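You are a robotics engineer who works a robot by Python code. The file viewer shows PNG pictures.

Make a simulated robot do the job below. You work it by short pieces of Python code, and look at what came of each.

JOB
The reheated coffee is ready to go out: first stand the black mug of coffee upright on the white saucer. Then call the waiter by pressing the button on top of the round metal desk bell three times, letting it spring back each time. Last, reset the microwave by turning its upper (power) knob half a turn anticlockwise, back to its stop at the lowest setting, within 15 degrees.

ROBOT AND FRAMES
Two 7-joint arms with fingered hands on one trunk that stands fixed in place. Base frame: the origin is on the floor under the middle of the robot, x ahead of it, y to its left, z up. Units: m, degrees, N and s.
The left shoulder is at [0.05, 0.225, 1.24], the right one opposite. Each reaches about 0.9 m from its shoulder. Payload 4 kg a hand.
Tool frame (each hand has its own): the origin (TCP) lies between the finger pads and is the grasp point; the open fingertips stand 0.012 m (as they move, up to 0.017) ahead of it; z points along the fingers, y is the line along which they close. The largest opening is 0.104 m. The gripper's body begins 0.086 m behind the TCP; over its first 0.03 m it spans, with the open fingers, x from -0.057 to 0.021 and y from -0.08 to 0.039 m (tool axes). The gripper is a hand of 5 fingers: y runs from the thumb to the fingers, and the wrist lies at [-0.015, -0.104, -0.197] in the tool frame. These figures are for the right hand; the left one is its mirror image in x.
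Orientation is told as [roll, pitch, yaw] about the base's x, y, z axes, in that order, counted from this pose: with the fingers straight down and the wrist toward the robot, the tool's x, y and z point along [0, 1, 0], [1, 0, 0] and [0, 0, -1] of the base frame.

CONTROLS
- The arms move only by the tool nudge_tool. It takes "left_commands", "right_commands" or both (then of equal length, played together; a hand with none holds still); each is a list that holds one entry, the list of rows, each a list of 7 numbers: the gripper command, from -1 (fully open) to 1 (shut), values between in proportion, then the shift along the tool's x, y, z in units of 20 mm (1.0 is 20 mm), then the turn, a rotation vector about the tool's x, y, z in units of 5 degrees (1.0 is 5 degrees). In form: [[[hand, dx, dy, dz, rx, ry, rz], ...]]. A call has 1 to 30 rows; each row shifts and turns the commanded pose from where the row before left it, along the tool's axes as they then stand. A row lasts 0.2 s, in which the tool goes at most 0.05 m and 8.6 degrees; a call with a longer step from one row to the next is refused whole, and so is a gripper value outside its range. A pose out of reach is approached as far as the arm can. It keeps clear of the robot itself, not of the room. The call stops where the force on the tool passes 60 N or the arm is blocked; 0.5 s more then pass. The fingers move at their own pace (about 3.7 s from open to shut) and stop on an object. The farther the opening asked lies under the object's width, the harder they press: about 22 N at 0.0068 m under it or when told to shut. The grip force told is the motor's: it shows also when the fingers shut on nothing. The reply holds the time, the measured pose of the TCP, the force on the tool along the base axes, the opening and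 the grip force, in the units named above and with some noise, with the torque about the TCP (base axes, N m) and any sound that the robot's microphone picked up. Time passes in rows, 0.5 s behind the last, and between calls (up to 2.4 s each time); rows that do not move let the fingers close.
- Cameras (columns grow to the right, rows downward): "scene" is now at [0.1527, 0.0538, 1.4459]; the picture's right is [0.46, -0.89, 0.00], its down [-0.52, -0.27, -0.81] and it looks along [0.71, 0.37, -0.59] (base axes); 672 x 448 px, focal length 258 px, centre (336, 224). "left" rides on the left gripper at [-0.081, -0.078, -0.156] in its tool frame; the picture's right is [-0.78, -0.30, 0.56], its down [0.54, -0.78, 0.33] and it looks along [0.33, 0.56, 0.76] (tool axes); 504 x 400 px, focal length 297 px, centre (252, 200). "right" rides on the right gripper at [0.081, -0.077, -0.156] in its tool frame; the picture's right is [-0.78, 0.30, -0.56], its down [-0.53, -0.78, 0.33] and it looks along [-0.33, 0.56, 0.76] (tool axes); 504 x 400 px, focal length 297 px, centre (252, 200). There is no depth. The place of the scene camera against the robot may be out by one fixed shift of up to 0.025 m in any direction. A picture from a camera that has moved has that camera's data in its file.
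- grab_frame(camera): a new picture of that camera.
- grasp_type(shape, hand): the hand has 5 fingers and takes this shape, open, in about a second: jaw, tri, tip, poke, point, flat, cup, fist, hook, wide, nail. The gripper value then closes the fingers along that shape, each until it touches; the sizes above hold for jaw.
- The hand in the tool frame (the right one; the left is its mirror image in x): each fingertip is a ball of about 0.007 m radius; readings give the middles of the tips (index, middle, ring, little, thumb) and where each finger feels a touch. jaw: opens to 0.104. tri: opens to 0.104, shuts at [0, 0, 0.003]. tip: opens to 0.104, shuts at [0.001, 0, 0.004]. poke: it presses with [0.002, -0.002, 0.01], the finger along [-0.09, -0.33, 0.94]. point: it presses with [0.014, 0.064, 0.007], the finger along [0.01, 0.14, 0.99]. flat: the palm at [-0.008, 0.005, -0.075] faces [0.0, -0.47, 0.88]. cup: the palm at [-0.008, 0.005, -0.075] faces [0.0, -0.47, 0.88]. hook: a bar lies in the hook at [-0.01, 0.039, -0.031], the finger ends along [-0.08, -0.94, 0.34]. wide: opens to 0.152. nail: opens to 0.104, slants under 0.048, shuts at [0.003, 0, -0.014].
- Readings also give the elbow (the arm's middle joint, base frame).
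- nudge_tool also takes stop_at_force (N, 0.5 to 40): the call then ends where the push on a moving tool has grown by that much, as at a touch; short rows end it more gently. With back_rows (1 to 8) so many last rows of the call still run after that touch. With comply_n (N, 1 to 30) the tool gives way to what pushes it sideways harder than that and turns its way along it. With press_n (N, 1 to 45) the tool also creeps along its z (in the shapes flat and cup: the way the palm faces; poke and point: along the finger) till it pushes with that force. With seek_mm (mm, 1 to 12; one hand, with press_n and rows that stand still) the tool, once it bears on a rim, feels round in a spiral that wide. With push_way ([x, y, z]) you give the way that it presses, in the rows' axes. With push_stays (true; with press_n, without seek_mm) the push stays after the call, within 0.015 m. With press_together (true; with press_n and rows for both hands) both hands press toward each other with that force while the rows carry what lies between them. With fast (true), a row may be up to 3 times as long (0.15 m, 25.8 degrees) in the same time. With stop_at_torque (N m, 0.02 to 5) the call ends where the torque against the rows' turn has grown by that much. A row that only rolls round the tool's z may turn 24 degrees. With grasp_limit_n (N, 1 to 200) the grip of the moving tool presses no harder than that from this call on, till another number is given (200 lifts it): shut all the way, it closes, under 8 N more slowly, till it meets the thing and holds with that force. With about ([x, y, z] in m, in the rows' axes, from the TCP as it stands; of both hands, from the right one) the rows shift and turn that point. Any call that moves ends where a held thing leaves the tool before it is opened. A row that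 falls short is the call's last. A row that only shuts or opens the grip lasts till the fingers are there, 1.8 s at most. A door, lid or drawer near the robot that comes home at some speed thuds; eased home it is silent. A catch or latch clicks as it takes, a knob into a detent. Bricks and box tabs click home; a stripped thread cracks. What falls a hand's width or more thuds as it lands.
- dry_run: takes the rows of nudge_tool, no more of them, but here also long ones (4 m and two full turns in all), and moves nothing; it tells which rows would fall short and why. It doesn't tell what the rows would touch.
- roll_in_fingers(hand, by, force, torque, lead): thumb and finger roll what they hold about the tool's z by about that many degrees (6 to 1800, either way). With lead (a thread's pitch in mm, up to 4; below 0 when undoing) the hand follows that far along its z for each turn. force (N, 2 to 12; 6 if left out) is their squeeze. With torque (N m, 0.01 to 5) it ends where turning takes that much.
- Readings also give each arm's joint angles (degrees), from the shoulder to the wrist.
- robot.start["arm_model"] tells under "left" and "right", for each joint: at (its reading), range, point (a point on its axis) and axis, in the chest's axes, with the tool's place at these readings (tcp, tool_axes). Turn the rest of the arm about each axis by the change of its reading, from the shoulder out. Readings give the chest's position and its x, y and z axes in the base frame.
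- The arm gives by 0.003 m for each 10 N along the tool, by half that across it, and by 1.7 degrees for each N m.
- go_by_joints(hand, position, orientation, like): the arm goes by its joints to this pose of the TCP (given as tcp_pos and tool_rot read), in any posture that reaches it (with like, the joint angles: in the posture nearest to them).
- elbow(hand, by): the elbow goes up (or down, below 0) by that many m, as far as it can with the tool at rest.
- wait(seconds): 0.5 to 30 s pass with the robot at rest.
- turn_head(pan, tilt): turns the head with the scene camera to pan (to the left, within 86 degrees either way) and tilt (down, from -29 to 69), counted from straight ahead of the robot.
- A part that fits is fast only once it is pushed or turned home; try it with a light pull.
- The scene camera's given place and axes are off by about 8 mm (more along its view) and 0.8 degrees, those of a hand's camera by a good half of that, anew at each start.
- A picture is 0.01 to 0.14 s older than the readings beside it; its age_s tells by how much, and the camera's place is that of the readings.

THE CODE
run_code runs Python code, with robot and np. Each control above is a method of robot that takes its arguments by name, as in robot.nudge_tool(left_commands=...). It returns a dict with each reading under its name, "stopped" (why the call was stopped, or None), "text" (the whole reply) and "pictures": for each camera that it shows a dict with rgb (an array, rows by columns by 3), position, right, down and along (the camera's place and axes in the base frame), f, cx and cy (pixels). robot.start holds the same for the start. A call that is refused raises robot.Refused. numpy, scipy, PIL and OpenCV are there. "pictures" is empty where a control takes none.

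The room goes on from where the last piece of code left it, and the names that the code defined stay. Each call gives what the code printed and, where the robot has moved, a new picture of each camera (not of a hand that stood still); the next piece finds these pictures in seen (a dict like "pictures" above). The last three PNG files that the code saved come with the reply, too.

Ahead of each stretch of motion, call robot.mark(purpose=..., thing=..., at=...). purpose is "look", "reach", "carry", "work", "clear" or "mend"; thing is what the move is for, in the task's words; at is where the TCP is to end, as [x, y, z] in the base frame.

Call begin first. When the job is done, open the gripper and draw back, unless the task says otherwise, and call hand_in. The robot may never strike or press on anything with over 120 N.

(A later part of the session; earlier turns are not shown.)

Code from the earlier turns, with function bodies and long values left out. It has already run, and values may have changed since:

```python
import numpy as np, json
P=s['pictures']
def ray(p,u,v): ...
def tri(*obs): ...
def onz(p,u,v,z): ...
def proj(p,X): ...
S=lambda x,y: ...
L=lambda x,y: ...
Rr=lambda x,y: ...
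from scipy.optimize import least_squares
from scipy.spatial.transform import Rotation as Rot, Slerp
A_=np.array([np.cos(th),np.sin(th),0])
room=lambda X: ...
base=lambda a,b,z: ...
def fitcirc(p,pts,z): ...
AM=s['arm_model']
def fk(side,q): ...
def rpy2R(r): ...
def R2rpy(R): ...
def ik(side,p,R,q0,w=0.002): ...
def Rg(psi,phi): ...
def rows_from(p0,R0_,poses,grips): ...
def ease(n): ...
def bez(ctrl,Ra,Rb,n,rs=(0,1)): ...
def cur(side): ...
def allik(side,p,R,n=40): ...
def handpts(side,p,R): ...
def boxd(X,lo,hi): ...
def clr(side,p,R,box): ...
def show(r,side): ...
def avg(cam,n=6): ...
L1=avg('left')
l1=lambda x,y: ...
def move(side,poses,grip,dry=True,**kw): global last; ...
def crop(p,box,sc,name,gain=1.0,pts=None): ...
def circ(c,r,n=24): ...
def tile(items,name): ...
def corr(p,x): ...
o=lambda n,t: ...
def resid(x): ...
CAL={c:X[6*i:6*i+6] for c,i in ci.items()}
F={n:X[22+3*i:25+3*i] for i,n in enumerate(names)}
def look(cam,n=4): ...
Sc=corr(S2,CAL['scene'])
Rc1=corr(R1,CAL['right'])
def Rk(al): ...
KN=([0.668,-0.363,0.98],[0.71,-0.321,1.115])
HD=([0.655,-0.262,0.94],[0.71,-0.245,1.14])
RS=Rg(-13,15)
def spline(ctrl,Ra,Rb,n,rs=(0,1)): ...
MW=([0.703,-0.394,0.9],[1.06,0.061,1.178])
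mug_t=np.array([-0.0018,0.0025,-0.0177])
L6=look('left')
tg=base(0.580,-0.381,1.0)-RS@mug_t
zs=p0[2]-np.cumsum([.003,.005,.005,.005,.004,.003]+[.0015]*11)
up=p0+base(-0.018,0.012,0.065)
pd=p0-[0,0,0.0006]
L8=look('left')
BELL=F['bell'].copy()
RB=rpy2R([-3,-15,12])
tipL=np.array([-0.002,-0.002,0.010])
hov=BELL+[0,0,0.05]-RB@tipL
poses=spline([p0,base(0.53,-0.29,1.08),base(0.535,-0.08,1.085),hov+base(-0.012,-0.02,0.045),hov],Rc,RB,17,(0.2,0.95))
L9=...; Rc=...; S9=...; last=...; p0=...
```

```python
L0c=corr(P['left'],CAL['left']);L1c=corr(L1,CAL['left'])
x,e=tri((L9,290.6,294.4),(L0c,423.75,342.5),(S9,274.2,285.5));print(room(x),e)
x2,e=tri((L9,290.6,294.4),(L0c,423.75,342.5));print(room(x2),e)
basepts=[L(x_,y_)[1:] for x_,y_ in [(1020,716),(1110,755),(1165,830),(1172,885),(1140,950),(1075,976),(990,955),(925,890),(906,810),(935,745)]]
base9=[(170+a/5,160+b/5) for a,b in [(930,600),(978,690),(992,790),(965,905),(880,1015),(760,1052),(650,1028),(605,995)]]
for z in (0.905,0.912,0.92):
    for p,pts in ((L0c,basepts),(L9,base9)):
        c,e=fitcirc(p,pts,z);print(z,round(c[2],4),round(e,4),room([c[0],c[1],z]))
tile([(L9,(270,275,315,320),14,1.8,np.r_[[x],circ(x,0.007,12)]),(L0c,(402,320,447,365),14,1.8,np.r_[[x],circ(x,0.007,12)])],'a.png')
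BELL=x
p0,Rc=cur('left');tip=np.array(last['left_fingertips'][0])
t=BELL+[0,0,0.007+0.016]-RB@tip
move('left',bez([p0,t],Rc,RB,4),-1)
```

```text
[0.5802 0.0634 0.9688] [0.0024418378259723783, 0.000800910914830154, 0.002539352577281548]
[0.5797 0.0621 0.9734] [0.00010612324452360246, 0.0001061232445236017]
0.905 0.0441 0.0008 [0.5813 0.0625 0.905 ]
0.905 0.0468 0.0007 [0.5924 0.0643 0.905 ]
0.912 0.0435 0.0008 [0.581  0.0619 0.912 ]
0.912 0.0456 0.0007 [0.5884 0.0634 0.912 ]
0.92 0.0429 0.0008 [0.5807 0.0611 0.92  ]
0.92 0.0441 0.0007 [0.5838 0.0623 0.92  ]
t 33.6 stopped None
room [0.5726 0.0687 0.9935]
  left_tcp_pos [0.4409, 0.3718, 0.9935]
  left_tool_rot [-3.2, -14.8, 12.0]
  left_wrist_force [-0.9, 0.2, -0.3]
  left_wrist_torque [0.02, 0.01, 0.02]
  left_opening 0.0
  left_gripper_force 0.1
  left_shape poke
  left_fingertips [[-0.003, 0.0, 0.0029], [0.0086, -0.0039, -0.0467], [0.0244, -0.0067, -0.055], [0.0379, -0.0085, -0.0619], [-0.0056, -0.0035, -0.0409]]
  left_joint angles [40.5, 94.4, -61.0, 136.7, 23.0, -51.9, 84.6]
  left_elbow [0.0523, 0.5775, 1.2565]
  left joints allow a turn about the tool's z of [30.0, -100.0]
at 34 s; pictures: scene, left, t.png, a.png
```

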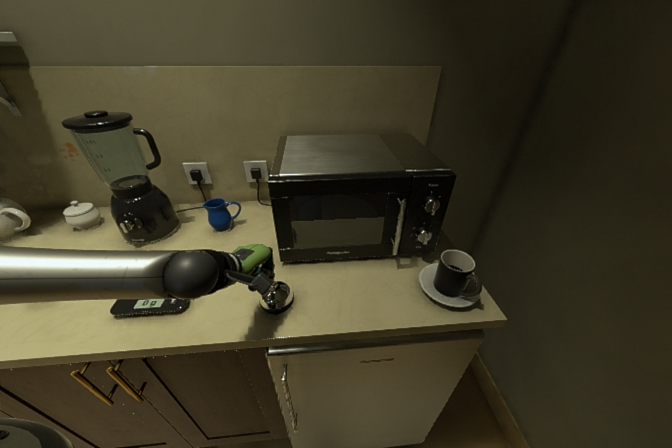

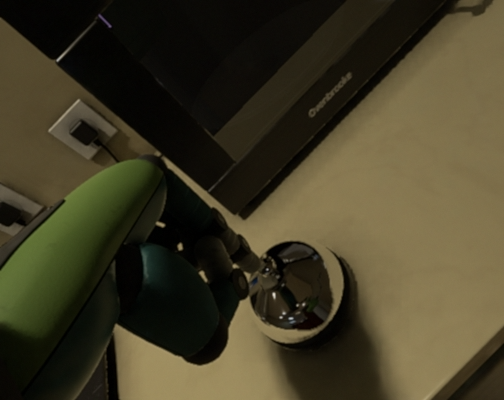

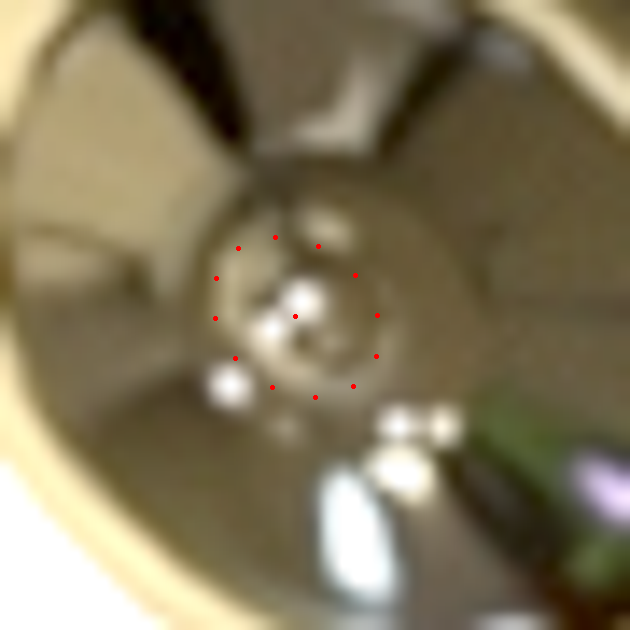

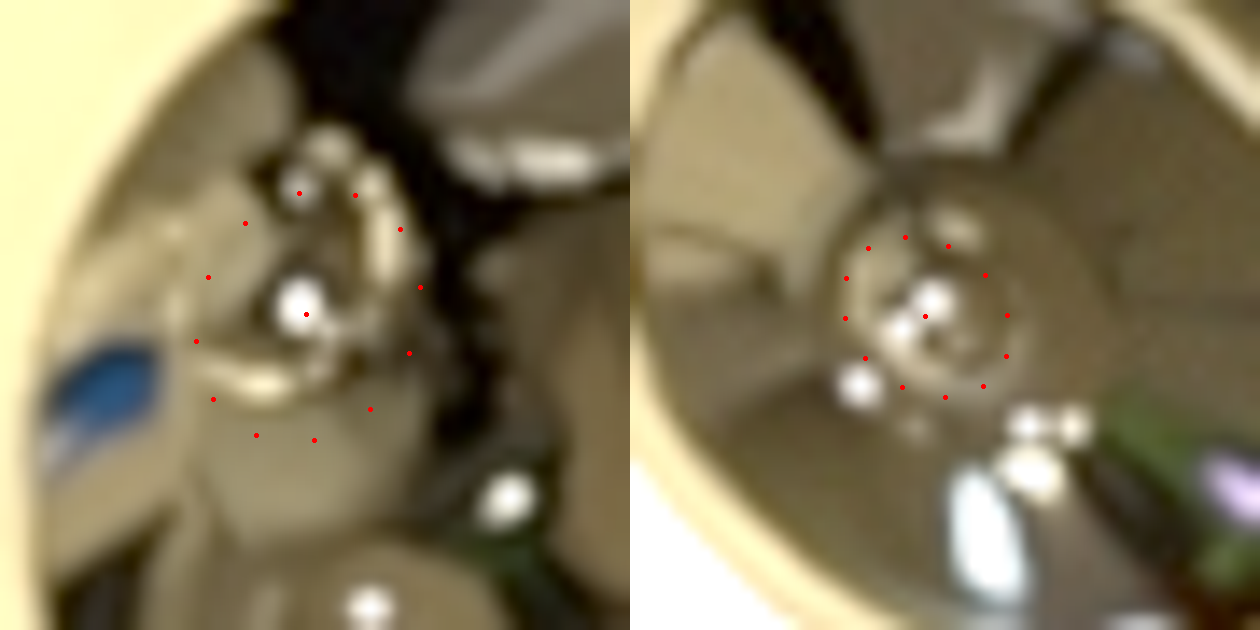

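```python
BELL=base(0.5802,0.0622,0.973)
p0,Rc=cur('left');tip=np.array(last['left_fingertips'][0])
T0=BELL+[0,0,0.007]-RB@tip
print(room(T0))
robot.mark(purpose='work',thing='button of the desk bell',at=T0.tolist())
a=T0+[0,0,0.006]
poses=[((p0+a)/2+[0,0,0.001],RB),(a,RB)]+[(a-[0,0,0.002*i],RB) for i in range(1,12)]
e=poses[-1][0]
poses+=[(e+[0,0,0.005*i],RB) for i in (1,2,3)]
move('left',poses,-1,stop_at_force=7,back_rows=3)
print(last['text'][:500]);print(last['text'][-300:])
L10=look('left');p0,Rc=cur('left')
crop(L10,(210,200,380,370),6,'a.png',1.8,np.array([BELL,p0+Rc@tip]))
```

```text
[0.5807 0.0654 0.9826]
t 37.6 stopped None
room [0.5814 0.0659 0.99  ]
  left_tcp_pos [0.4497, 0.3743, 0.99]
  left_tool_rot [-3.2, -14.8, 12.1]
  left_wrist_force [-0.9, -0.1, -0.6]
  left_wrist_torque [-0.03, 0.0, 0.0]
  left_opening 0.0
  left_gripper_force 0.2
  left_shape poke
  left_fingertips [[-0.0014, 0.0007, 0.0025], [0.0086, -0.0039, -0.0467], [0.0244, -0.0067, -0.055], [0.0379, -0.0085, -0.0619], [-0.0056, -0.0035, -0.0409]]
  left_joint angles [40.2, 92.8, -60.3, 134.9, 23.6, -51.9, 83.3]
  left_elbow [0.0567, 0.5727, 1.245]
  left joints allow a turn about the tool's z of [30.0, -100.0]
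  a touch in row 13; it went on from row 14 
  heard click
time: 37.6
left_tcp_pos: [0.4497, 0.3743, 0.99]
left_tool_rot: [-3.2, -14.8, 12.1]
left_wrist_force: [-0.9, -0.1, -0.6]
left_wrist_torque: [-0.03, 0.0, 0.0]
left_opening: 0.0
left_gripper_force: 0.2
left_shape: poke
left_fingertips: [[-0.0014, 0.0007, 0.0025], [0.0086, -0.0039, -0.0467], [0.0244, -0.0067, -0.055], [0.0379, -0.0085, -0.0619], [-0.0056, -0.0035, -0.0409]]
left_joint angles: [40.2, 92.8, -60.3, 134.9, 23.6, -51.9, 83.3]
left_elbow: [0.0567, 0.5727, 1.245]
right_tcp_pos: [0.5973, -0
1, -143.3]
right_elbow: [0.2705, -0.49, 1.2989]
left joints allow a turn about the tool's z of: [30.0, -100.0]
a touch in row 13; it went on from row 14
chest position: [-0.0007, 0.0015, 1.2403]
chest axes: [[1.0, 0.0, 0.0], [0.0, 1.0, 0.0], [0.0, 0.0, 1.0]]
head pan, tilt: [27.7, 36.2]
heard: click
at 38 s; pictures: scene, left, a.png
```

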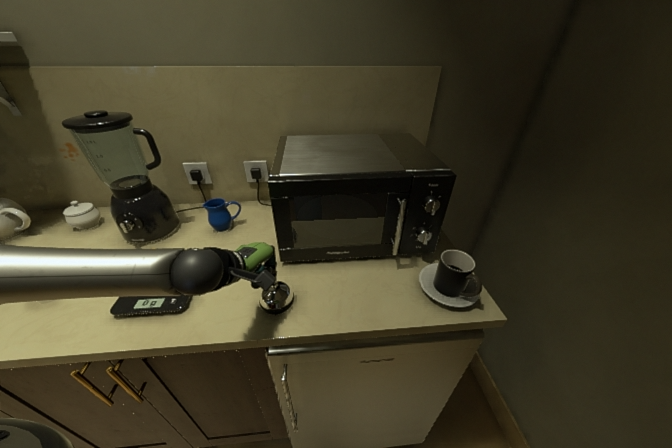

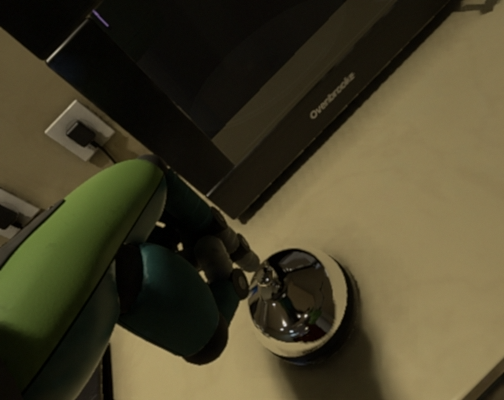

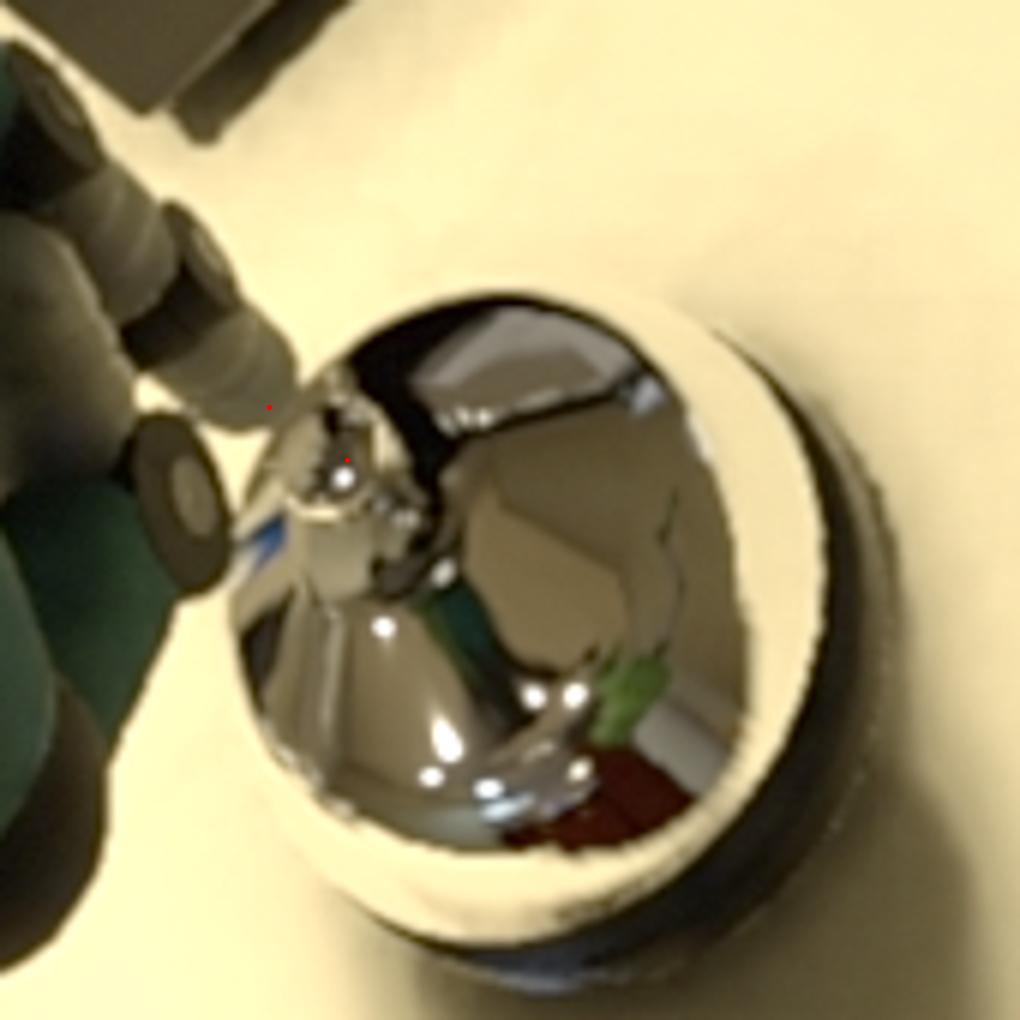

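```python
p0,Rc=cur('left')
a=T0+[0,0,0.003]
poses=[(a,RB)]+[(a-[0,0,0.002*i],RB) for i in range(1,13)]
move('left',poses,-1,stop_at_force=7)
L11=look('left',3);pb,Rb=cur('left')
crop(L11,(210,200,380,370),6,'a.png',1.8,np.array([BELL,pb+Rb@np.array(last['left_fingertips'][0])]))
move('left',bez([pb,T0+[0,0,0.009]],Rb,RB,3),-1,dry=False)
```

```text
t 40.1 stopped stopped in row 10 (left hand): the force on the tool changed by as much as was asked; the commanded pose now lies on the row's line, as far along as the tool got
room [0.581  0.0636 0.9742]
  left_tcp_pos [0.4507, 0.3722, 0.9742]
  left_tool_rot [-2.9, -15.6, 11.5]
  left_wrist_force [0.5, -0.7, 2.3]
  left_wrist_torque [0.0, -0.01, 0.06]
  left_opening 0.0
  left_gripper_force 0.1
  left_shape poke
  left_fingertips [[-0.0014, 0.0007, 0.0025], [0.0086, -0.0039, -0.0467], [0.0244, -0.0067, -0.055], [0.0379, -0.0085, -0.0619], [-0.0056, -0.0035, -0.0409]]
  left_touch [[-0.0027, -0.0002, 0.0088], None, None, None, None]
  left_joint angles [38.4, 91.8, -61.9, 134.2, 18.3, -50.9, 86.1]
  left_elbow [0.0621, 0.5732, 1.2403]
  left joints allow a turn about the tool's z of [30.0, -100.0]
  heard click
  stopped in row 10 (left hand) the force on the tool changed by as much as was asked; the commanded pose now lies on the row's line, as far along as the tool got
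t 40.9 stopped None
room [0.5804 0.0663 0.9913]
  left_tcp_pos [0.4487, 0.3741, 0.9913]
  left_tool_rot [-2.7, -14.5, 11.9]
  left_wrist_force [-0.5, 0.1, 0.0]
  left_wrist_torque [0.02, 0.01, -0.02]
  left_opening 0.0
  left_gripper_force 0.0
  left_shape poke
  left_fingertips [[-0.0022, 0.0001, 0.0027], [0.0086, -0.0039, -0.0467], [0.0244, -0.0067, -0.055], [0.0379, -0.0085, -0.0619], [-0.0056, -0.0035, -0.0409]]
  left_joint angles [40.0, 92.9, -59.7, 135.3, 24.4, -52.5, 82.7]
  left_elbow [0.0558, 0.5736, 1.2486]
  left joints allow a turn about the tool's z of [30.0, -100.0]
at 41 s; pictures: scene, a.png
```

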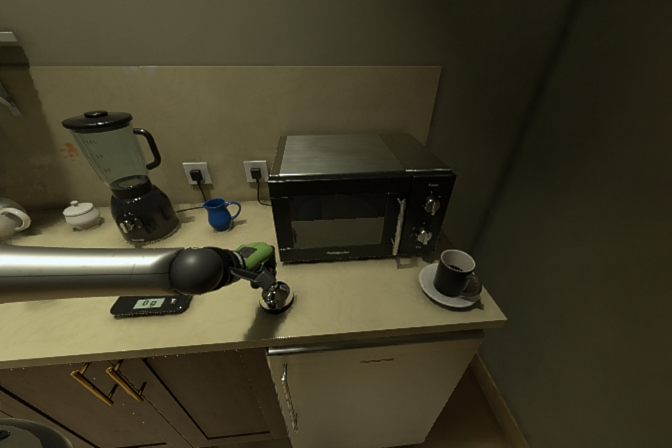

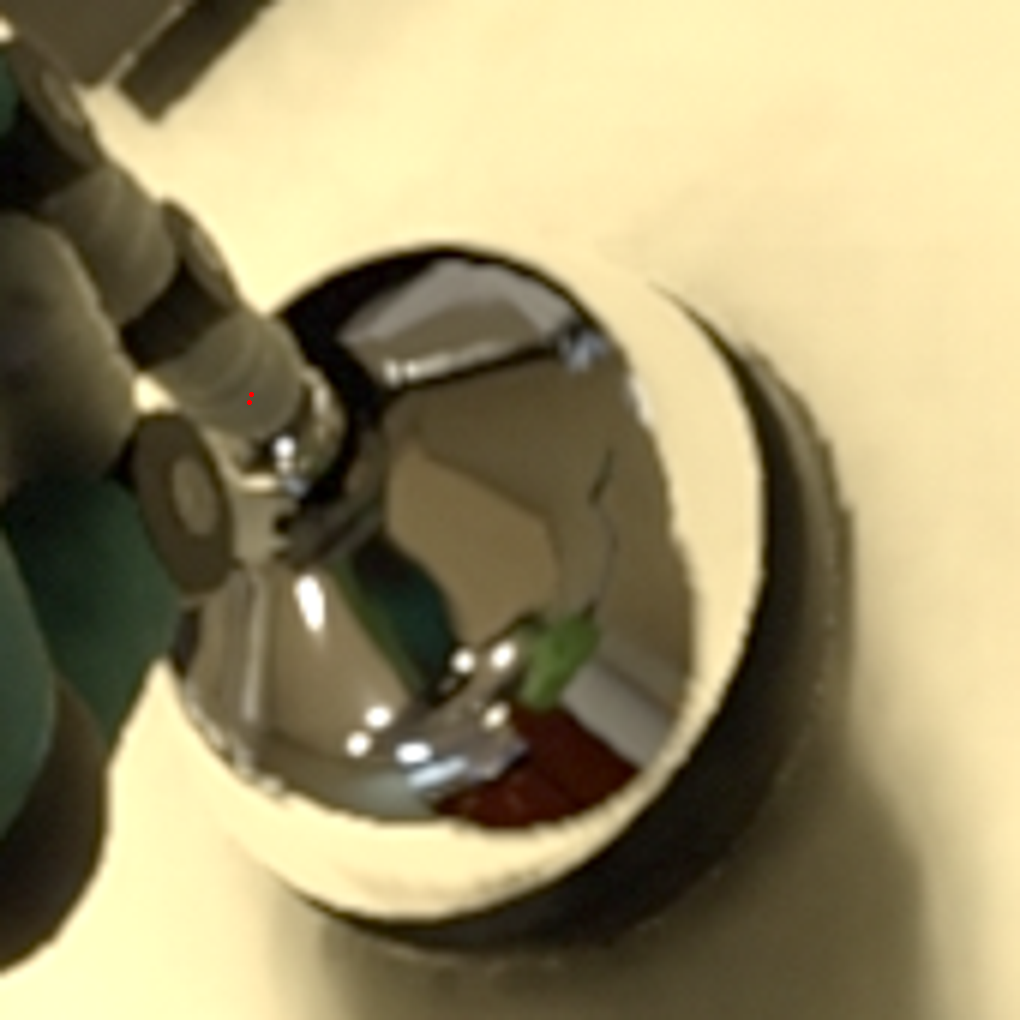

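```python
poses=[(a,RB)]+[(a-[0,0,0.002*i],RB) for i in range(1,13)]
e=poses[-1][0]
poses+=[(e+[0,0,0.006*i],RB) for i in (1,2,3)]
move('left',poses,-1,stop_at_force=7,back_rows=3)
# knob measurement from the views already taken
def ona(p,u,v,a):
    o,d=ray(p,u,v);return room(o+d*(a-o@A_)/(d@A_))
k6=lambda x,y:(L6,x/8,50+y/8); k8=lambda x,y:(L8,20+x/8,55+y/8)
for n,ob in dict(L=(k6(165,335),k8(480,415)),D=(k6(527,298),k8(762,378)),M=(k6(765,508),k8(930,550)),bar=(k6(260,605),k8(587,643))).items():
    x,e=tri(*ob);print(n,room(x),np.round(e,4))
x,e=tri(k6(100,290),k8(425,382),(Rc1,100+575/4,30+286/4),(Sc,180+1006/4,120+290/4));print('L all',room(x),np.round(e,4))
x,e=tri(k6(528,243),k8(767,335),(Rc1,100+608/4,30+337/4),(Sc,180+1039/4,120+307/4));print('D all',room(x),np.round(e,4))
f6=[k6(*t)[1:] for t in [(440,460),(560,485),(700,570),(755,680),(730,780),(540,885),(430,892),(290,840),(200,750),(180,650),(220,545),(320,480)]]
f8=[k8(*t)[1:] for t in [(700,522),(820,545),(905,615),(937,700),(905,780),(690,878),(600,855),(530,790),(495,690),(520,600),(600,542)]]
fR=[Rr(*t)[1:] for t in [(480,365),(495,345),(530,338),(565,350),(581,377),(570,398),(540,406),(490,387)]]
for a_ in (0.678,0.683,0.688):
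    for p,pts in ((L6,f6),(L8,f8),(Rc1,fR)):
        Xk=np.array([ona(p,u,v,a_) for u,v in pts])[:,1:]
        r=least_squares(lambda c:np.linalg.norm(Xk-c[:2],axis=1)-c[2],[*Xk.mean(0),0.02]);print(a_,r.x,np.abs(r.fun).max().round(4))
for a_ in (0.672,0.676,0.68):print([ona(*k6(*t),a_) for t in [(222,635),(303,575),(640,938),(722,895)]])
```

```text
t 44.3 stopped None
room [0.5804 0.0663 0.9931]
  left_tcp_pos [0.4487, 0.3741, 0.9931]
  left_tool_rot [-3.1, -15.1, 12.1]
  left_wrist_force [0.1, 0.3, -0.1]
  left_wrist_torque [0.02, -0.01, -0.02]
  left_opening 0.0
  left_gripper_force 0.0
  left_shape poke
  left_fingertips [[-0.0022, 0.0001, 0.0027], [0.0086, -0.0039, -0.0467], [0.0244, -0.0067, -0.055], [0.0379, -0.0085, -0.0619], [-0.0056, -0.0035, -0.0409]]
  left_joint angles [39.6, 93.2, -59.6, 135.5, 23.2, -52.1, 83.8]
  left_elbow [0.0575, 0.5747, 1.2432]
  left joints allow a turn about the tool's z of [30.0, -100.0]
  a touch in row 10; it went on from row 14 
  heard click
L [ 0.7067 -0.3366  1.1279] [0.0002 0.0002]
D [ 0.7071 -0.3574  1.1155] [0.0001 0.0001]
M [ 0.7088 -0.3574  1.0902] [0.0002 0.0002]
bar [ 0.6749 -0.3364  1.1225] [0.0002 0.0002]
L all [ 0.698  -0.3381  1.1346] [0.0014 0.0018 0.0005 0.0021]
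D all [ 0.6968 -0.3623  1.1217] [0.0012 0.0017 0.0006 0.002 ]
0.678 [-0.3399  1.1075  0.0186] 0.0004
0.678 [-0.3388  1.1085  0.0186] 0.0008
0.678 [-0.3401  1.1037  0.0192] 0.0003
0.683 [-0.338   1.1049  0.0191] 0.0005
0.683 [-0.3373  1.1054  0.019 ] 0.0009
0.683 [-0.3426  1.0984  0.0195] 0.0003
0.688 [-0.3361  1.1024  0.0196] 0.0005
0.688 [-0.3359  1.1023  0.0195] 0.0009
0.688 [-0.3452  1.0932  0.0198] 0.0004
[array([ 0.672 , -0.3344,  1.1238]), array([ 0.672 , -0.3413,  1.1239]), array([ 0.672 , -0.3332,  1.0871]), array([ 0.672 , -0.3403,  1.0859])]
[array([ 0.676 , -0.3327,  1.1221]), array([ 0.676 , -0.3397,  1.1221]), array([ 0.676 , -0.3315,  1.0846]), array([ 0.676 , -0.3387,  1.0834])]
[array([ 0.68  , -0.331 ,  1.1204]), array([ 0.68  , -0.3382,  1.1204]), array([ 0.68  , -0.3297,  1.082 ]), array([ 0.68  , -0.3371,  1.0808])]
at 44 s; pictures: scene
```

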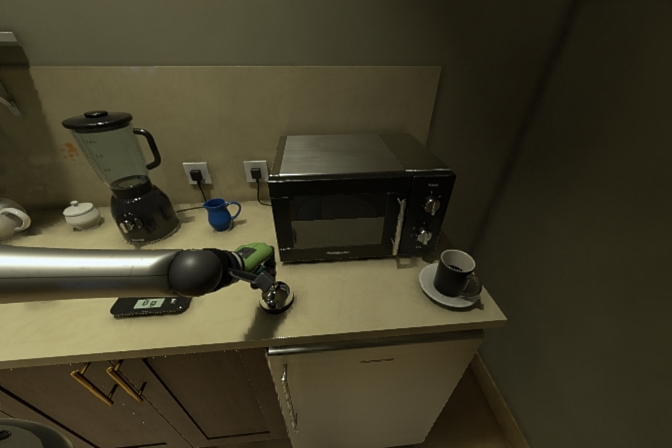

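```python
p0,Rc=cur('left');t=base(0.565,0.09,1.12)
robot.mark(purpose='clear',thing='desk bell',at=t.tolist())
move('left',bez([p0,p0+[0,0,0.06],t],Rc,RB,7),-1)
K=base(0.686,-0.340,1.104)
rg=np.array(AM['right']['range'])
def ikj3(side,p,R,qi,j3):
    def f(q):
        pp,RR,_=fk(side,q);return np.r_[(pp-p)*100,Rot.from_matrix(RR@R.T).as_rotvec()*20,(q[2]-j3)*0.1]
    r=least_squares(f,qi);return r.x
for j3 in (-20,-50,-80,-110,-140):
    q=np.array([71,14,j3,56,-43,33,5.]);print('j3',j3)
    for al in (90,75,45,15,-15,-45,-75,-90,-105):
        q=ikj3('right',K,Rk(al),q,j3)
        if al in(75,15,-45,-75,-90,-105):print('   ',al,q.round(0))
```

```text
t 46.1 stopped None
room [0.5629 0.0908 1.1211]
  left_tcp_pos [0.4206, 0.3849, 1.1211]
  left_tool_rot [-3.1, -15.1, 12.0]
  left_wrist_force [-0.4, -0.7, 0.2]
  left_wrist_torque [-0.04, 0.01, -0.02]
  left_opening 0.0
  left_gripper_force 0.0
  left_shape poke
  left_fingertips [[-0.0022, 0.0001, 0.0027], [0.0086, -0.0039, -0.0467], [0.0244, -0.0067, -0.055], [0.0379, -0.0085, -0.0619], [-0.0056, -0.0035, -0.0409]]
  left_joint angles [48.6, 106.2, -44.3, 140.2, 55.4, -54.0, 67.9]
  left_elbow [-0.0026, 0.5636, 1.3058]
  left joints allow a turn about the tool's z of [30.0, -50.0]
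j3 -20
    75 [  55.   -3.  -20.   56. -100.   57.   18.]
    15 [  54.  -11.  -20.   67. -152.   69.    2.]
    -45 [  44.  -22.  -20.   71. -205.   59.  -27.]
    -75 [  39.  -23.  -20.   69. -232.   44.  -35.]
    -90 [  37.  -23.  -20.   67. -247.   37.  -34.]
    -105 [  37.  -22.  -20.   64. -266.   31.  -28.]
j3 -50
    75 [ 64.   9. -50.  56. -69.  41.  16.]
    15 [  65.    5.  -50.   67. -131.   56.   20.]
    -45 [  57.   -3.  -50.   71. -185.   65.   -2.]
    -75 [  52.   -6.  -50.   69. -213.   60.  -14.]
    -90 [  49.   -6.  -50.   67. -226.   55.  -17.]
    -105 [  48.   -6.  -50.   64. -241.   50.  -19.]
j3 -80
    75 [ 76.  15. -80.  56. -29.  30.  -1.]
    15 [  81.   13.  -80.   67. -113.   40.   33.]
    -45 [  75.    5.  -80.   71. -167.   64.   21.]
    -75 [  69.    2.  -80.   69. -192.   68.    8.]
    -90 [  67.    2.  -80.   67. -205.   67.    1.]
    -105 [  64.    2.  -80.   64. -219.   65.   -4.]
j3 -110
    75 [  90.   14. -110.   56.   23.   29.  -30.]
    15 [  98.   11. -110.   67.  -94.   23.   41.]
    -45 [  94.    3. -110.   71. -150.   56.   43.]
    -75 [  88.    1. -110.   69. -172.   68.   29.]
    -90 [  85.    0. -110.   67. -184.   72.   21.]
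    -105 [  82.    0. -110.   64. -196.   73.   14.]
j3 -140
    75 [ 102.    6. -140.   56.   66.   40.  -49.]
    15 [ 113.    1. -140.   68.  -31.    6.    5.]
    -45 [ 111.   -9. -140.   71. -135.   43.   66.]
    -75 [ 105.  -11. -140.   69. -151.   61.   52.]
    -90 [ 101.  -11. -140.   67. -160.   69.   43.]
    -105 [  97.  -11. -140.   64. -171.   74.   34.]
at 46 s; pictures: scene, left
```

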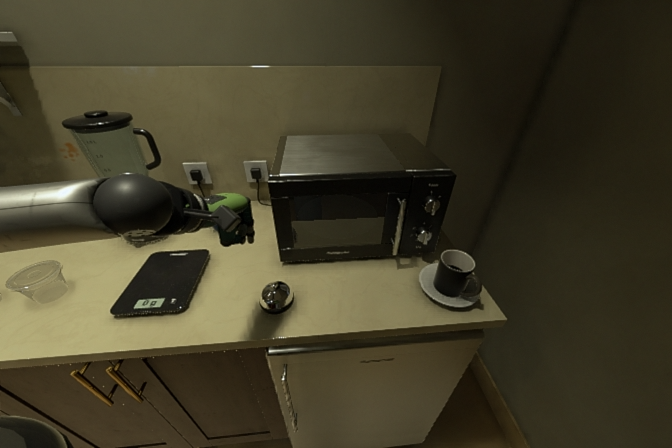

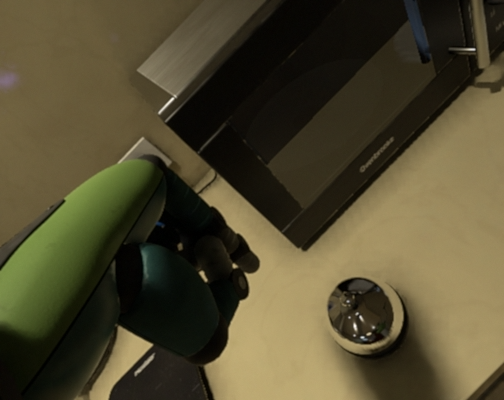

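```python
MUG=([0.50,-0.425,0.9],[0.622,-0.34,1.011]);WALL=([-1,-1.2,0],[2,-0.83,3]);CNT=([0.475,-0.485,0],[1.1,2,0.905])
KN=([0.668,-0.36,0.98],[0.71,-0.32,1.125])
q0=np.array(last['right_joint angles']);pr,Rr_=cur('right')
for tgt in [(0.56,-0.36,1.14),(0.60,-0.35,1.125)]:
  for qi in ([64,9,-50,56,111,-41,-164],[76,15,-80,56,-29,30,-1]):
    q1=ikj3('right',base(*tgt),Rk(76),qi,qi[2]);print(tgt,q1.round(0))
    for u in np.linspace(0,1,11):
        p,R,pts=fk('right',q0+(q1-q0)*u);print('  ',room(p),clr('right',p,R,MW)[0],clr('right',p,R,KN)[0],clr('right',p,R,HD)[0],clr('right',p,R,MUG),clr('right',p,R,WALL)[0],room(pts[3]))
for al in range(80,-120,-15):
    print(al,clr('right',K,Rk(al),MUG),clr('right',K,Rk(al),HD),clr('right',K,Rk(al),CNT))
```

```text
(0.56, -0.36, 1.14) [  57.   31.  -50.   90.  105.  -37. -144.]
   [ 0.3395 -0.569   1.2701] 0.372 0.381 0.435 (np.float64(0.317), 0) 0.182 [-0.0393 -0.5567  1.3001]
   [ 0.3826 -0.4654  1.261 ] 0.277 0.279 0.316 (np.float64(0.247), 1) 0.253 [-0.0236 -0.5569  1.2839]
   [ 0.4027 -0.3748  1.2917] 0.251 0.248 0.261 (np.float64(0.252), 2) 0.258 [-0.009  -0.5559  1.2659]
   [ 0.4123 -0.3226  1.3507] 0.263 0.266 0.26 (np.float64(0.296), 3) 0.263 [ 0.0042 -0.5538  1.2463]
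   [ 0.426  -0.3198  1.4132] 0.276 0.288 0.284 (np.float64(0.328), 9) 0.269 [ 0.0161 -0.5503  1.2253]
   [ 0.4531 -0.3588  1.4507] 0.272 0.29 0.292 (np.float64(0.316), 13) 0.266 [ 0.0262 -0.5454  1.203 ]
   [ 0.4934 -0.4156  1.443 ] 0.246 0.267 0.278 (np.float64(0.284), 13) 0.235 [ 0.0347 -0.5391  1.1799]
   [ 0.5375 -0.4599  1.3868] 0.192 0.22 0.241 (np.float64(0.252), 13) 0.227 [ 0.0413 -0.5312  1.156 ]
   [ 0.5708 -0.4675  1.298 ] 0.125 0.145 0.191 (np.float64(0.196), 8) 0.246 [ 0.046  -0.5219  1.1316]
   [ 0.5803 -0.4303  1.2057] 0.091 0.076 0.124 (np.float64(0.131), 11) 0.288 [ 0.0487 -0.5109  1.1072]
   [ 0.56 -0.36  1.14] 0.13 0.097 0.09 (np.float64(0.087), 11) 0.318 [ 0.0494 -0.4984  1.0828]
(0.56, -0.36, 1.14) [ 76.  38. -80.  90. -38.  21.  15.]
   [ 0.3395 -0.569   1.2701] 0.372 0.381 0.435 (np.float64(0.317), 0) 0.182 [-0.0393 -0.5567  1.3001]
   [ 0.3772 -0.5263  1.2491] 0.319 0.325 0.379 (np.float64(0.269), 0) 0.21 [-0.0289 -0.5569  1.2903]
   [ 0.4095 -0.4841  1.2352] 0.272 0.274 0.327 (np.float64(0.225), 1) 0.244 [-0.0189 -0.5566  1.2798]
   [ 0.4373 -0.446   1.2275] 0.234 0.23 0.281 (np.float64(0.183), 2) 0.258 [-0.0094 -0.5558  1.2687]
   [ 0.4618 -0.4146  1.2239] 0.204 0.194 0.239 (np.float64(0.151), 2) 0.263 [-0.0004 -0.5545  1.2569]
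   [ 0.4838 -0.3913  1.2214] 0.184 0.164 0.203 (np.float64(0.137), 2) 0.27 [ 0.0081 -0.5528  1.2445]
   [ 0.5038 -0.3761  1.2169] 0.171 0.142 0.172 (np.float64(0.132), 2) 0.259 [ 0.0161 -0.5505  1.2316]
   [ 0.5219 -0.3678  1.2076] 0.16 0.128 0.146 (np.float64(0.115), 5) 0.258 [ 0.0234 -0.5477  1.2182]
   [ 0.5377 -0.3641  1.1918] 0.151 0.117 0.124 (np.float64(0.103), 5) 0.272 [ 0.0301 -0.5443  1.2044]
   [ 0.5506 -0.3623  1.169 ] 0.141 0.106 0.105 (np.float64(0.097), 5) 0.3 [ 0.0362 -0.5403  1.1902]
   [ 0.56 -0.36  1.14] 0.13 0.097 0.09 (np.float64(0.087), 11) 0.318 [ 0.0415 -0.5357  1.1757]
(0.6, -0.35, 1.125) [  58.   24.  -50.   81.  105.  -38. -148.]
   [ 0.3395 -0.569   1.2701] 0.372 0.381 0.435 (np.float64(0.317), 0) 0.182 [-0.0393 -0.5567  1.3001]
   [ 0.387  -0.4652  1.2625] 0.274 0.276 0.314 (np.float64(0.248), 1) 0.253 [-0.0195 -0.5561  1.2847]
   [ 0.4117 -0.3747  1.2948] 0.244 0.243 0.256 (np.float64(0.255), 2) 0.257 [-0.0008 -0.554   1.2671]
   [ 0.4263 -0.3232  1.3549] 0.253 0.26 0.254 (np.float64(0.3), 3) 0.263 [ 0.0166 -0.5504  1.2474]
   [ 0.4449 -0.322   1.4173] 0.265 0.28 0.278 (np.float64(0.33), 9) 0.269 [ 0.0324 -0.5451  1.2259]
   [ 0.4769 -0.3628  1.4529] 0.257 0.279 0.284 (np.float64(0.306), 13) 0.265 [ 0.0464 -0.5381  1.2029]
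   [ 0.5216 -0.4205  1.441 ] 0.224 0.251 0.266 (np.float64(0.27), 13) 0.234 [ 0.0585 -0.5294  1.1788]
   [ 0.5693 -0.4638  1.3794] 0.169 0.198 0.225 (np.float64(0.234), 13) 0.228 [ 0.0685 -0.5187  1.1538]
   [ 0.6054 -0.4679  1.2855] 0.094 0.12 0.167 (np.float64(0.185), 8) 0.249 [ 0.0763 -0.5062  1.1283]
   [ 0.6173 -0.4255  1.1904] 0.054 0.038 0.101 (np.float64(0.105), 11) 0.293 [ 0.0819 -0.4918  1.1026]
   [ 0.6   -0.35   1.125] 0.09 0.061 0.049 (np.float64(0.045), 11) 0.328 [ 0.0852 -0.4756  1.0771]
(0.6, -0.35, 1.125) [ 76.  31. -80.  81. -36.  22.  11.]
   [ 0.3395 -0.569   1.2701] 0.372 0.381 0.435 (np.float64(0.317), 0) 0.182 [-0.0393 -0.5567  1.3001]
   [ 0.3807 -0.5253  1.2486] 0.315 0.321 0.375 (np.float64(0.266), 0) 0.21 [-0.0246 -0.5561  1.2906]
   [ 0.4167 -0.482   1.2341] 0.264 0.267 0.32 (np.float64(0.22), 1) 0.246 [-0.0104 -0.5549  1.2801]
   [ 0.4483 -0.4428  1.2259] 0.222 0.219 0.27 (np.float64(0.177), 2) 0.258 [ 0.0033 -0.5529  1.2685]
   [ 0.4768 -0.4105  1.2215] 0.188 0.177 0.225 (np.float64(0.145), 2) 0.263 [ 0.0164 -0.5501  1.2561]
   [ 0.503  -0.3863  1.218 ] 0.164 0.144 0.185 (np.float64(0.131), 3) 0.27 [ 0.0289 -0.5466  1.2428]
   [ 0.5274 -0.3704  1.2121] 0.147 0.117 0.15 (np.float64(0.125), 3) 0.263 [ 0.0407 -0.5423  1.2287]
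   [ 0.55   -0.3612  1.201 ] 0.132 0.099 0.118 (np.float64(0.108), 5) 0.263 [ 0.0516 -0.5371  1.2139]
   [ 0.5701 -0.3566  1.1829] 0.119 0.084 0.092 (np.float64(0.094), 5) 0.278 [ 0.0618 -0.5311  1.1986]
   [ 0.587  -0.3537  1.1573] 0.104 0.071 0.069 (np.float64(0.088), 5) 0.308 [ 0.0711 -0.5242  1.1828]
   [ 0.6   -0.35   1.125] 0.09 0.061 0.049 (np.float64(0.045), 11) 0.328 [ 0.0794 -0.5165  1.1666]
80 (np.float64(-0.008), 11) (np.float64(0.005), 2) (np.float64(0.098), 11)
65 (np.float64(0.02), 11) (np.float64(-0.001), 3) (np.float64(0.123), 11)
50 (np.float64(0.05), 11) (np.float64(-0.002), 3) (np.float64(0.14), 5)
35 (np.float64(0.04), 5) (np.float64(0.001), 3) (np.float64(0.131), 5)
20 (np.float64(0.03), 5) (np.float64(0.009), 3) (np.float64(0.126), 5)
5 (np.float64(0.026), 5) (np.float64(0.021), 3) (np.float64(0.125), 5)
-10 (np.float64(0.029), 5) (np.float64(0.037), 3) (np.float64(0.126), 2)
-25 (np.float64(0.021), 6) (np.float64(0.047), 4) (np.float64(0.12), 3)
-40 (np.float64(0.012), 6) (np.float64(0.032), 4) (np.float64(0.118), 6)
-55 (np.float64(0.014), 6) (np.float64(0.02), 4) (np.float64(0.119), 6)
-70 (np.float64(0.02), 6) (np.float64(0.013), 4) (np.float64(0.126), 6)
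-85 (np.float64(0.03), 6) (np.float64(0.009), 4) (np.float64(0.136), 6)
-100 (np.float64(0.037), 9) (np.float64(0.01), 4) (np.float64(0.111), 13)
-115 (np.float64(0.029), 10) (np.float64(0.015), 4) (np.float64(0.086), 13)
at 46 s; pictures: none, as the robot has not moved
```

```python
PRE=base(0.585,-0.35,1.135);AL0=72
def craft(us,j3e,pw6,pw5=1.0):
    q1=ikj3('right',PRE,Rk(AL0),[64,9,j3e,56,111,-41,-164],j3e)
    ctrl=np.array([pr,base(0.47,-0.42,1.23),PRE]);out=[];qs=[];q=q0.copy()
    for u in us:
        p=(1-u)**2*ctrl[0]+2*u*(1-u)*ctrl[1]+u*u*ctrl[2]
        ql=q0+(q1-q0)*u;ql[5]=q0[5]+(q1[5]-q0[5])*(u+pw6*u*(1-u))
        def mk(x):
            z=ql.copy();z[[0,1,3]]=x;return z
        r=least_squares(lambda x:(fk('right',mk(x))[0]-p)*100,q[[0,1,3]]);q=mk(r.x)
        out.append((p,Rot.from_matrix(fk('right',q)[1]).as_matrix()));qs.append(q)
    return out,qs
for j3e in (-35,-55):
  for pw in (0,0.5,0.9):
    ps,qs=craft(np.linspace(0,1,17)[1:],j3e,pw)
    rows=rows_from(pr,Rr_,ps+[(K,Rk(AL0))]+[(K,Rk(AL0-15*i)) for i in range(1,14)],-1)
    tot=np.linalg.norm(np.array(rows)[:16,4:],axis=1).sum()*5
    print(j3e,pw,round(tot),qs[7].round(0),robot.dry_run(right_commands=[rows])['text'].split('\n')[0])
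```

```text
-35 0 259 [  51.   47.  -53.   94.   -8.   20. -143.] every row is in reach
-35 0.5 260 [  50.   49.  -53.  103.   -8.    3. -143.] every row is in reach
-35 0.9 263 [  49.   49.  -53.  109.   -8.  -11. -143.] every row is in reach
-55 0 254 [  59.   49.  -63.   90.    0.   28. -144.] every row is in reach
-55 0.5 254 [  59.   52.  -63.   99.    0.   12. -144.] every row is in reach
-55 0.9 256 [  58.   54.  -63.  105.    0.   -1. -144.] every row is in reach
at 46 s; pictures: scene
```

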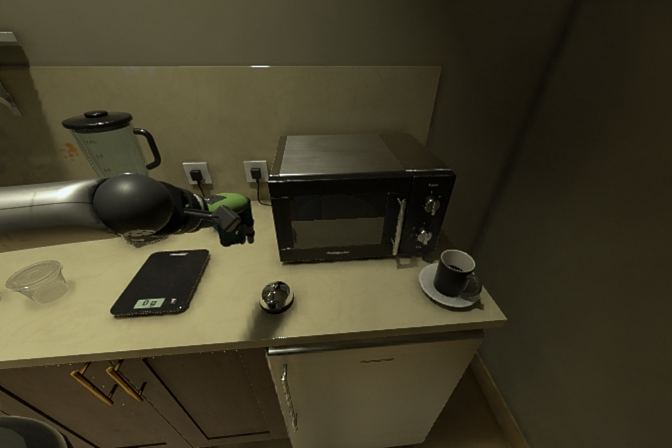

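```python
us=np.linspace(0,1,101);psf,qsf=craft(us,-45,0.5)
ang=np.r_[0,np.cumsum([np.degrees(Rot.from_matrix(psf[i][1].T@psf[i+1][1]).magnitude()) for i in range(100)])]
steps=np.array([3,6]+[8.4]*25+[7.5,5,2.5]);uu=np.interp(np.cumsum(steps),ang,us)
ps,qs=craft(uu,-45,0.5)
cm=min(min(clr('right',p,R,b)[0] for b in (MW,KN,HD,MUG,CNT,WALL)) for p,R in ps)
print(uu[-1],room(ps[-1][0]),'min clearance',cm)
for q in qs[::4]:
    pts=fk('right',q)[2];print(q.round(0),room(pts[3]),room(pts[5]))
rows=np.array(rows_from(*cur('right'),ps,-0.2));print(np.linalg.norm(rows[:,1:4],axis=1).max()*.02,np.linalg.norm(rows[:,4:],axis=1).max()*5)
if cm>0.05:
    robot.mark(purpose='reach',thing="microwave's upper (power) knob",at=K.tolist())
    move('right',ps,-0.2)
    R2=look('right');crop(R2,(0,0,504,400),2.5,'a.png',2.0,np.array([base(0.680,-0.340,1.104)]))
```

```text
0.9058402242771262 [ 0.5632 -0.3639  1.1524] min clearance 0.078
[ 103.   53.  -70.   91. -102.   89. -143.] [-0.0435 -0.5577  1.2973] [ 0.2405 -0.5339  1.4649]
[  94.   59.  -67.   89.  -80.   68. -143.] [-0.0753 -0.5637  1.2628] [ 0.2184 -0.5938  1.4115]
[  80.   61.  -64.   89.  -56.   46. -143.] [-0.0887 -0.5636  1.2167] [ 0.2227 -0.6189  1.3127]
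[  66.   58.  -61.   94.  -32.   27. -143.] [-0.0842 -0.5568  1.1675] [ 0.2417 -0.5877  1.2133]
[  55.   52.  -58.  100.   -8.   10. -143.] [-0.0658 -0.5425  1.1192] [ 0.2626 -0.5191  1.1501]
[  50.   44.  -55.  105.   18.   -7. -143.] [-0.0359 -0.5233  1.0819] [ 0.2815 -0.4495  1.1379]
[  51.   37.  -51.  105.   48.  -23. -143.] [ 0.0049 -0.506   1.0669] [ 0.3078 -0.4157  1.1638]
[  54.   30.  -48.   97.   75.  -35. -144.] [ 0.0456 -0.491   1.0673] [ 0.3467 -0.423   1.1856]
0.01309740502472895 8.400216751400137
t 52.7 stopped None
room [ 0.564  -0.3649  1.1516]
  right_tcp_pos [0.6717, 0.0047, 1.1516]
  right_tool_rot [-104.3, 36.1, 111.1]
  right_wrist_force [0.0, -1.1, 0.6]
  right_wrist_torque [0.0, -0.01, 0.02]
  right_opening 0.0626
  right_gripper_force 0.1
  right_shape jaw
  right_fingertips [[0.0059, 0.0385, 0.0046], [-0.0108, 0.0377, 0.0033], [-0.0273, 0.0387, 0.0], [-0.0415, 0.0363, -0.0111], [-0.0005, -0.0384, 0.003]]
  right_joint angles [93.6, 38.0, -103.9, 96.4, 35.8, 1.2, -71.5]
  right_elbow [0.3367, -0.4289, 1.2527]
  right joints allow a turn about the tool's z of [270.0, -200.0]
at 53 s; pictures: scene, right, a.png
```

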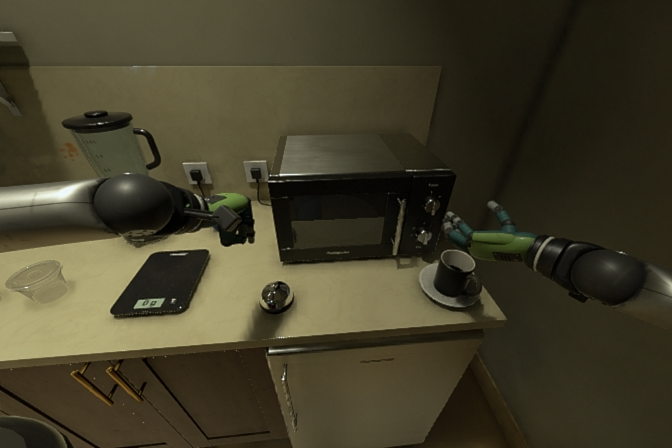

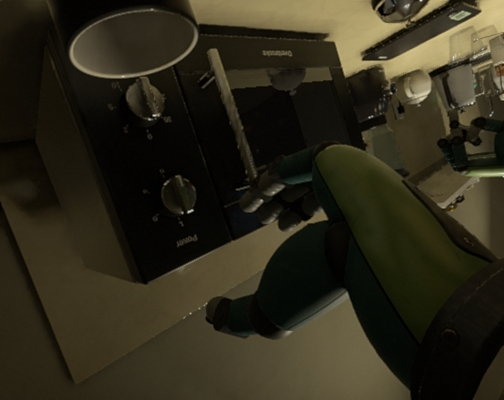

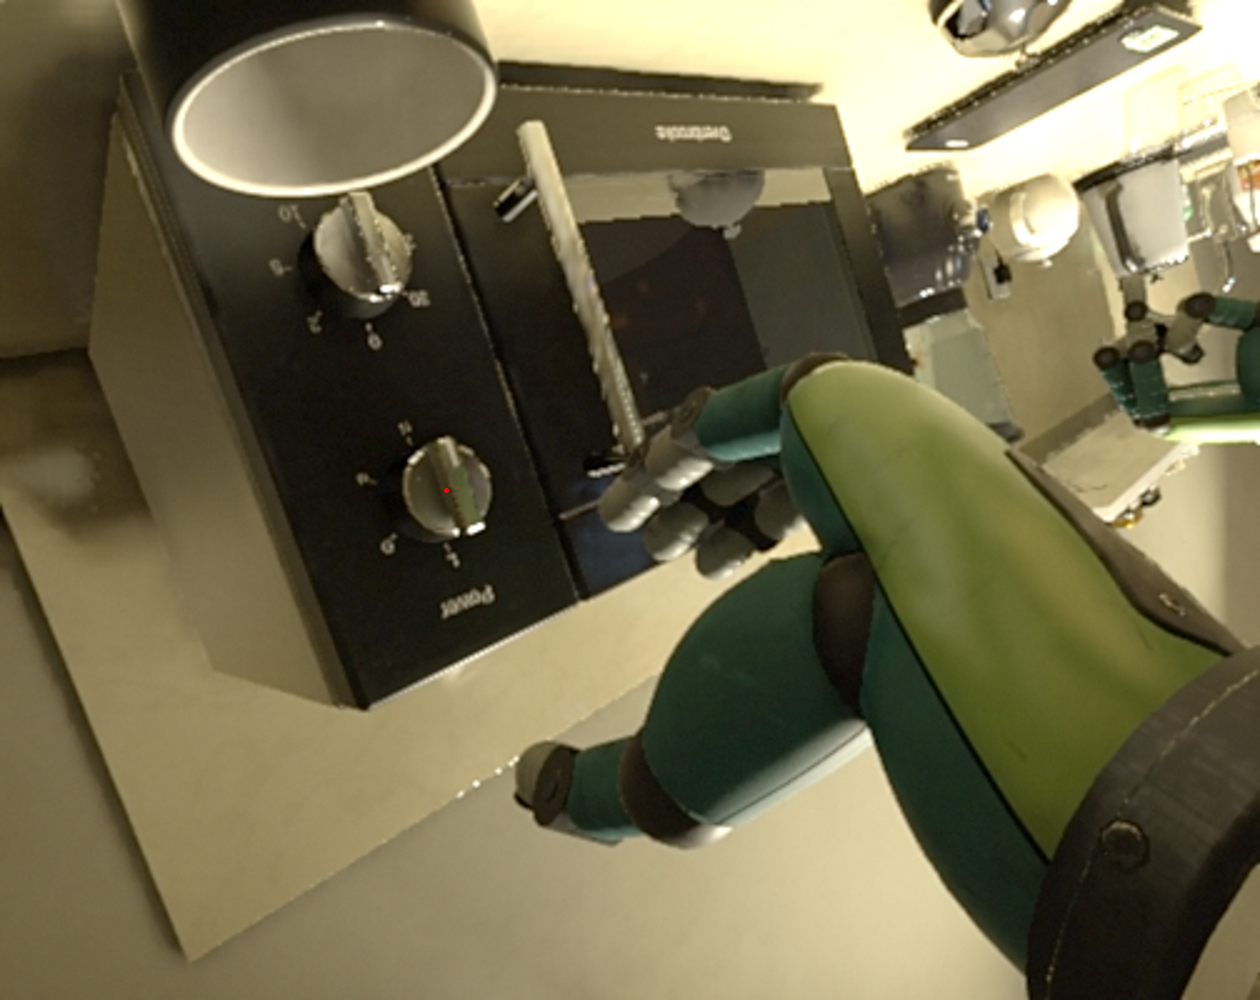

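```python
r2=lambda x,y:(R2,x/2.5,y/2.5)
for n,ob in dict(L=(k6(85,283),k8(420,375),(Rc1,100+576/4,30+284/4),r2(454,562)),D=(k6(528,243),k8(767,335),(Rc1,100+610/4,30+337/4),r2(387,547)),bar=(k6(260,605),k8(587,643),Rr(552,360),r2(476,527))).items():
    x,e=tri(*ob);x2,e2=tri(*ob[2:]);print(n,room(x),np.round(e,4),room(x2),np.round(e2,4))
crop(R2,(135,155,225,255),10,'a.png',2.5,np.array([base(0.680,-0.340+0.019*np.cos(t),1.104+0.019*np.sin(t)) for t in np.linspace(0,6.28,20)]))
KC=base(0.684,-0.340,1.104)
def kp(al,back=0):
    R=Rk(al);return KC-back*A_+R@[0.0015,0,0],R
pr,Rr_=cur('right')
print('angle to go',np.degrees(Rot.from_matrix(Rr_.T@Rk(70)).magnitude()))
for AL0 in (70,60):
    ap=spline([pr,kp(AL0,0.08)[0]+[0,0,0.012],kp(AL0,0.05)[0],kp(AL0,0.032)[0]],Rr_,Rk(AL0),6,(0,0.8))
    rows=rows_from(pr,Rr_,ap+[kp(AL0)]+[kp(AL0-8.5*i) for i in range(1,24)],-0.2)
    print(AL0,robot.dry_run(right_commands=[rows])['text'].split('\n')[0],[clr('right',p,R,MUG) for p,R in ap+[kp(AL0)]])
```

```text
L [ 0.7    -0.3382  1.1348] [0.0008 0.0017 0.0013 0.0013] [ 0.6997 -0.3389  1.1335] [0.0001 0.0001]
D [ 0.7001 -0.3627  1.12  ] [0.0013 0.0021 0.0018 0.0022] [ 0.6997 -0.3639  1.1182] [0.0006 0.0006]
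bar [ 0.6737 -0.3357  1.1212] [0.0021 0.0018 0.0044 0.0006] [ 0.6718 -0.3352  1.1198] [0.0023 0.0023]
angle to go 21.09498810722187
70 right hand would fall short: row 28, 29, 30 (row 28: joint 3, 5 at its end (1 is at the shoulder); short by 0.001 m and 3.0 degrees; another posture of the arm reaches the last pose) [(np.float64(0.077), 5), (np.float64(0.074), 5), (np.float64(0.048), 11), (np.float64(0.024), 11), (np.float64(0.011), 11), (np.float64(0.01), 11), (np.float64(0.01), 11)]
60 right hand would fall short: row 27, 28, 29, 30 (row 27: joint 3, 5 at its end (1 is at the shoulder); short by 0.001 m and 5.0 degrees; another posture of the arm reaches the last pose) [(np.float64(0.077), 5), (np.float64(0.071), 5), (np.float64(0.058), 11), (np.float64(0.04), 11), (np.float64(0.031), 11), (np.float64(0.029), 11), (np.float64(0.029), 11)]
at 53 s; pictures: scene, a.png
```

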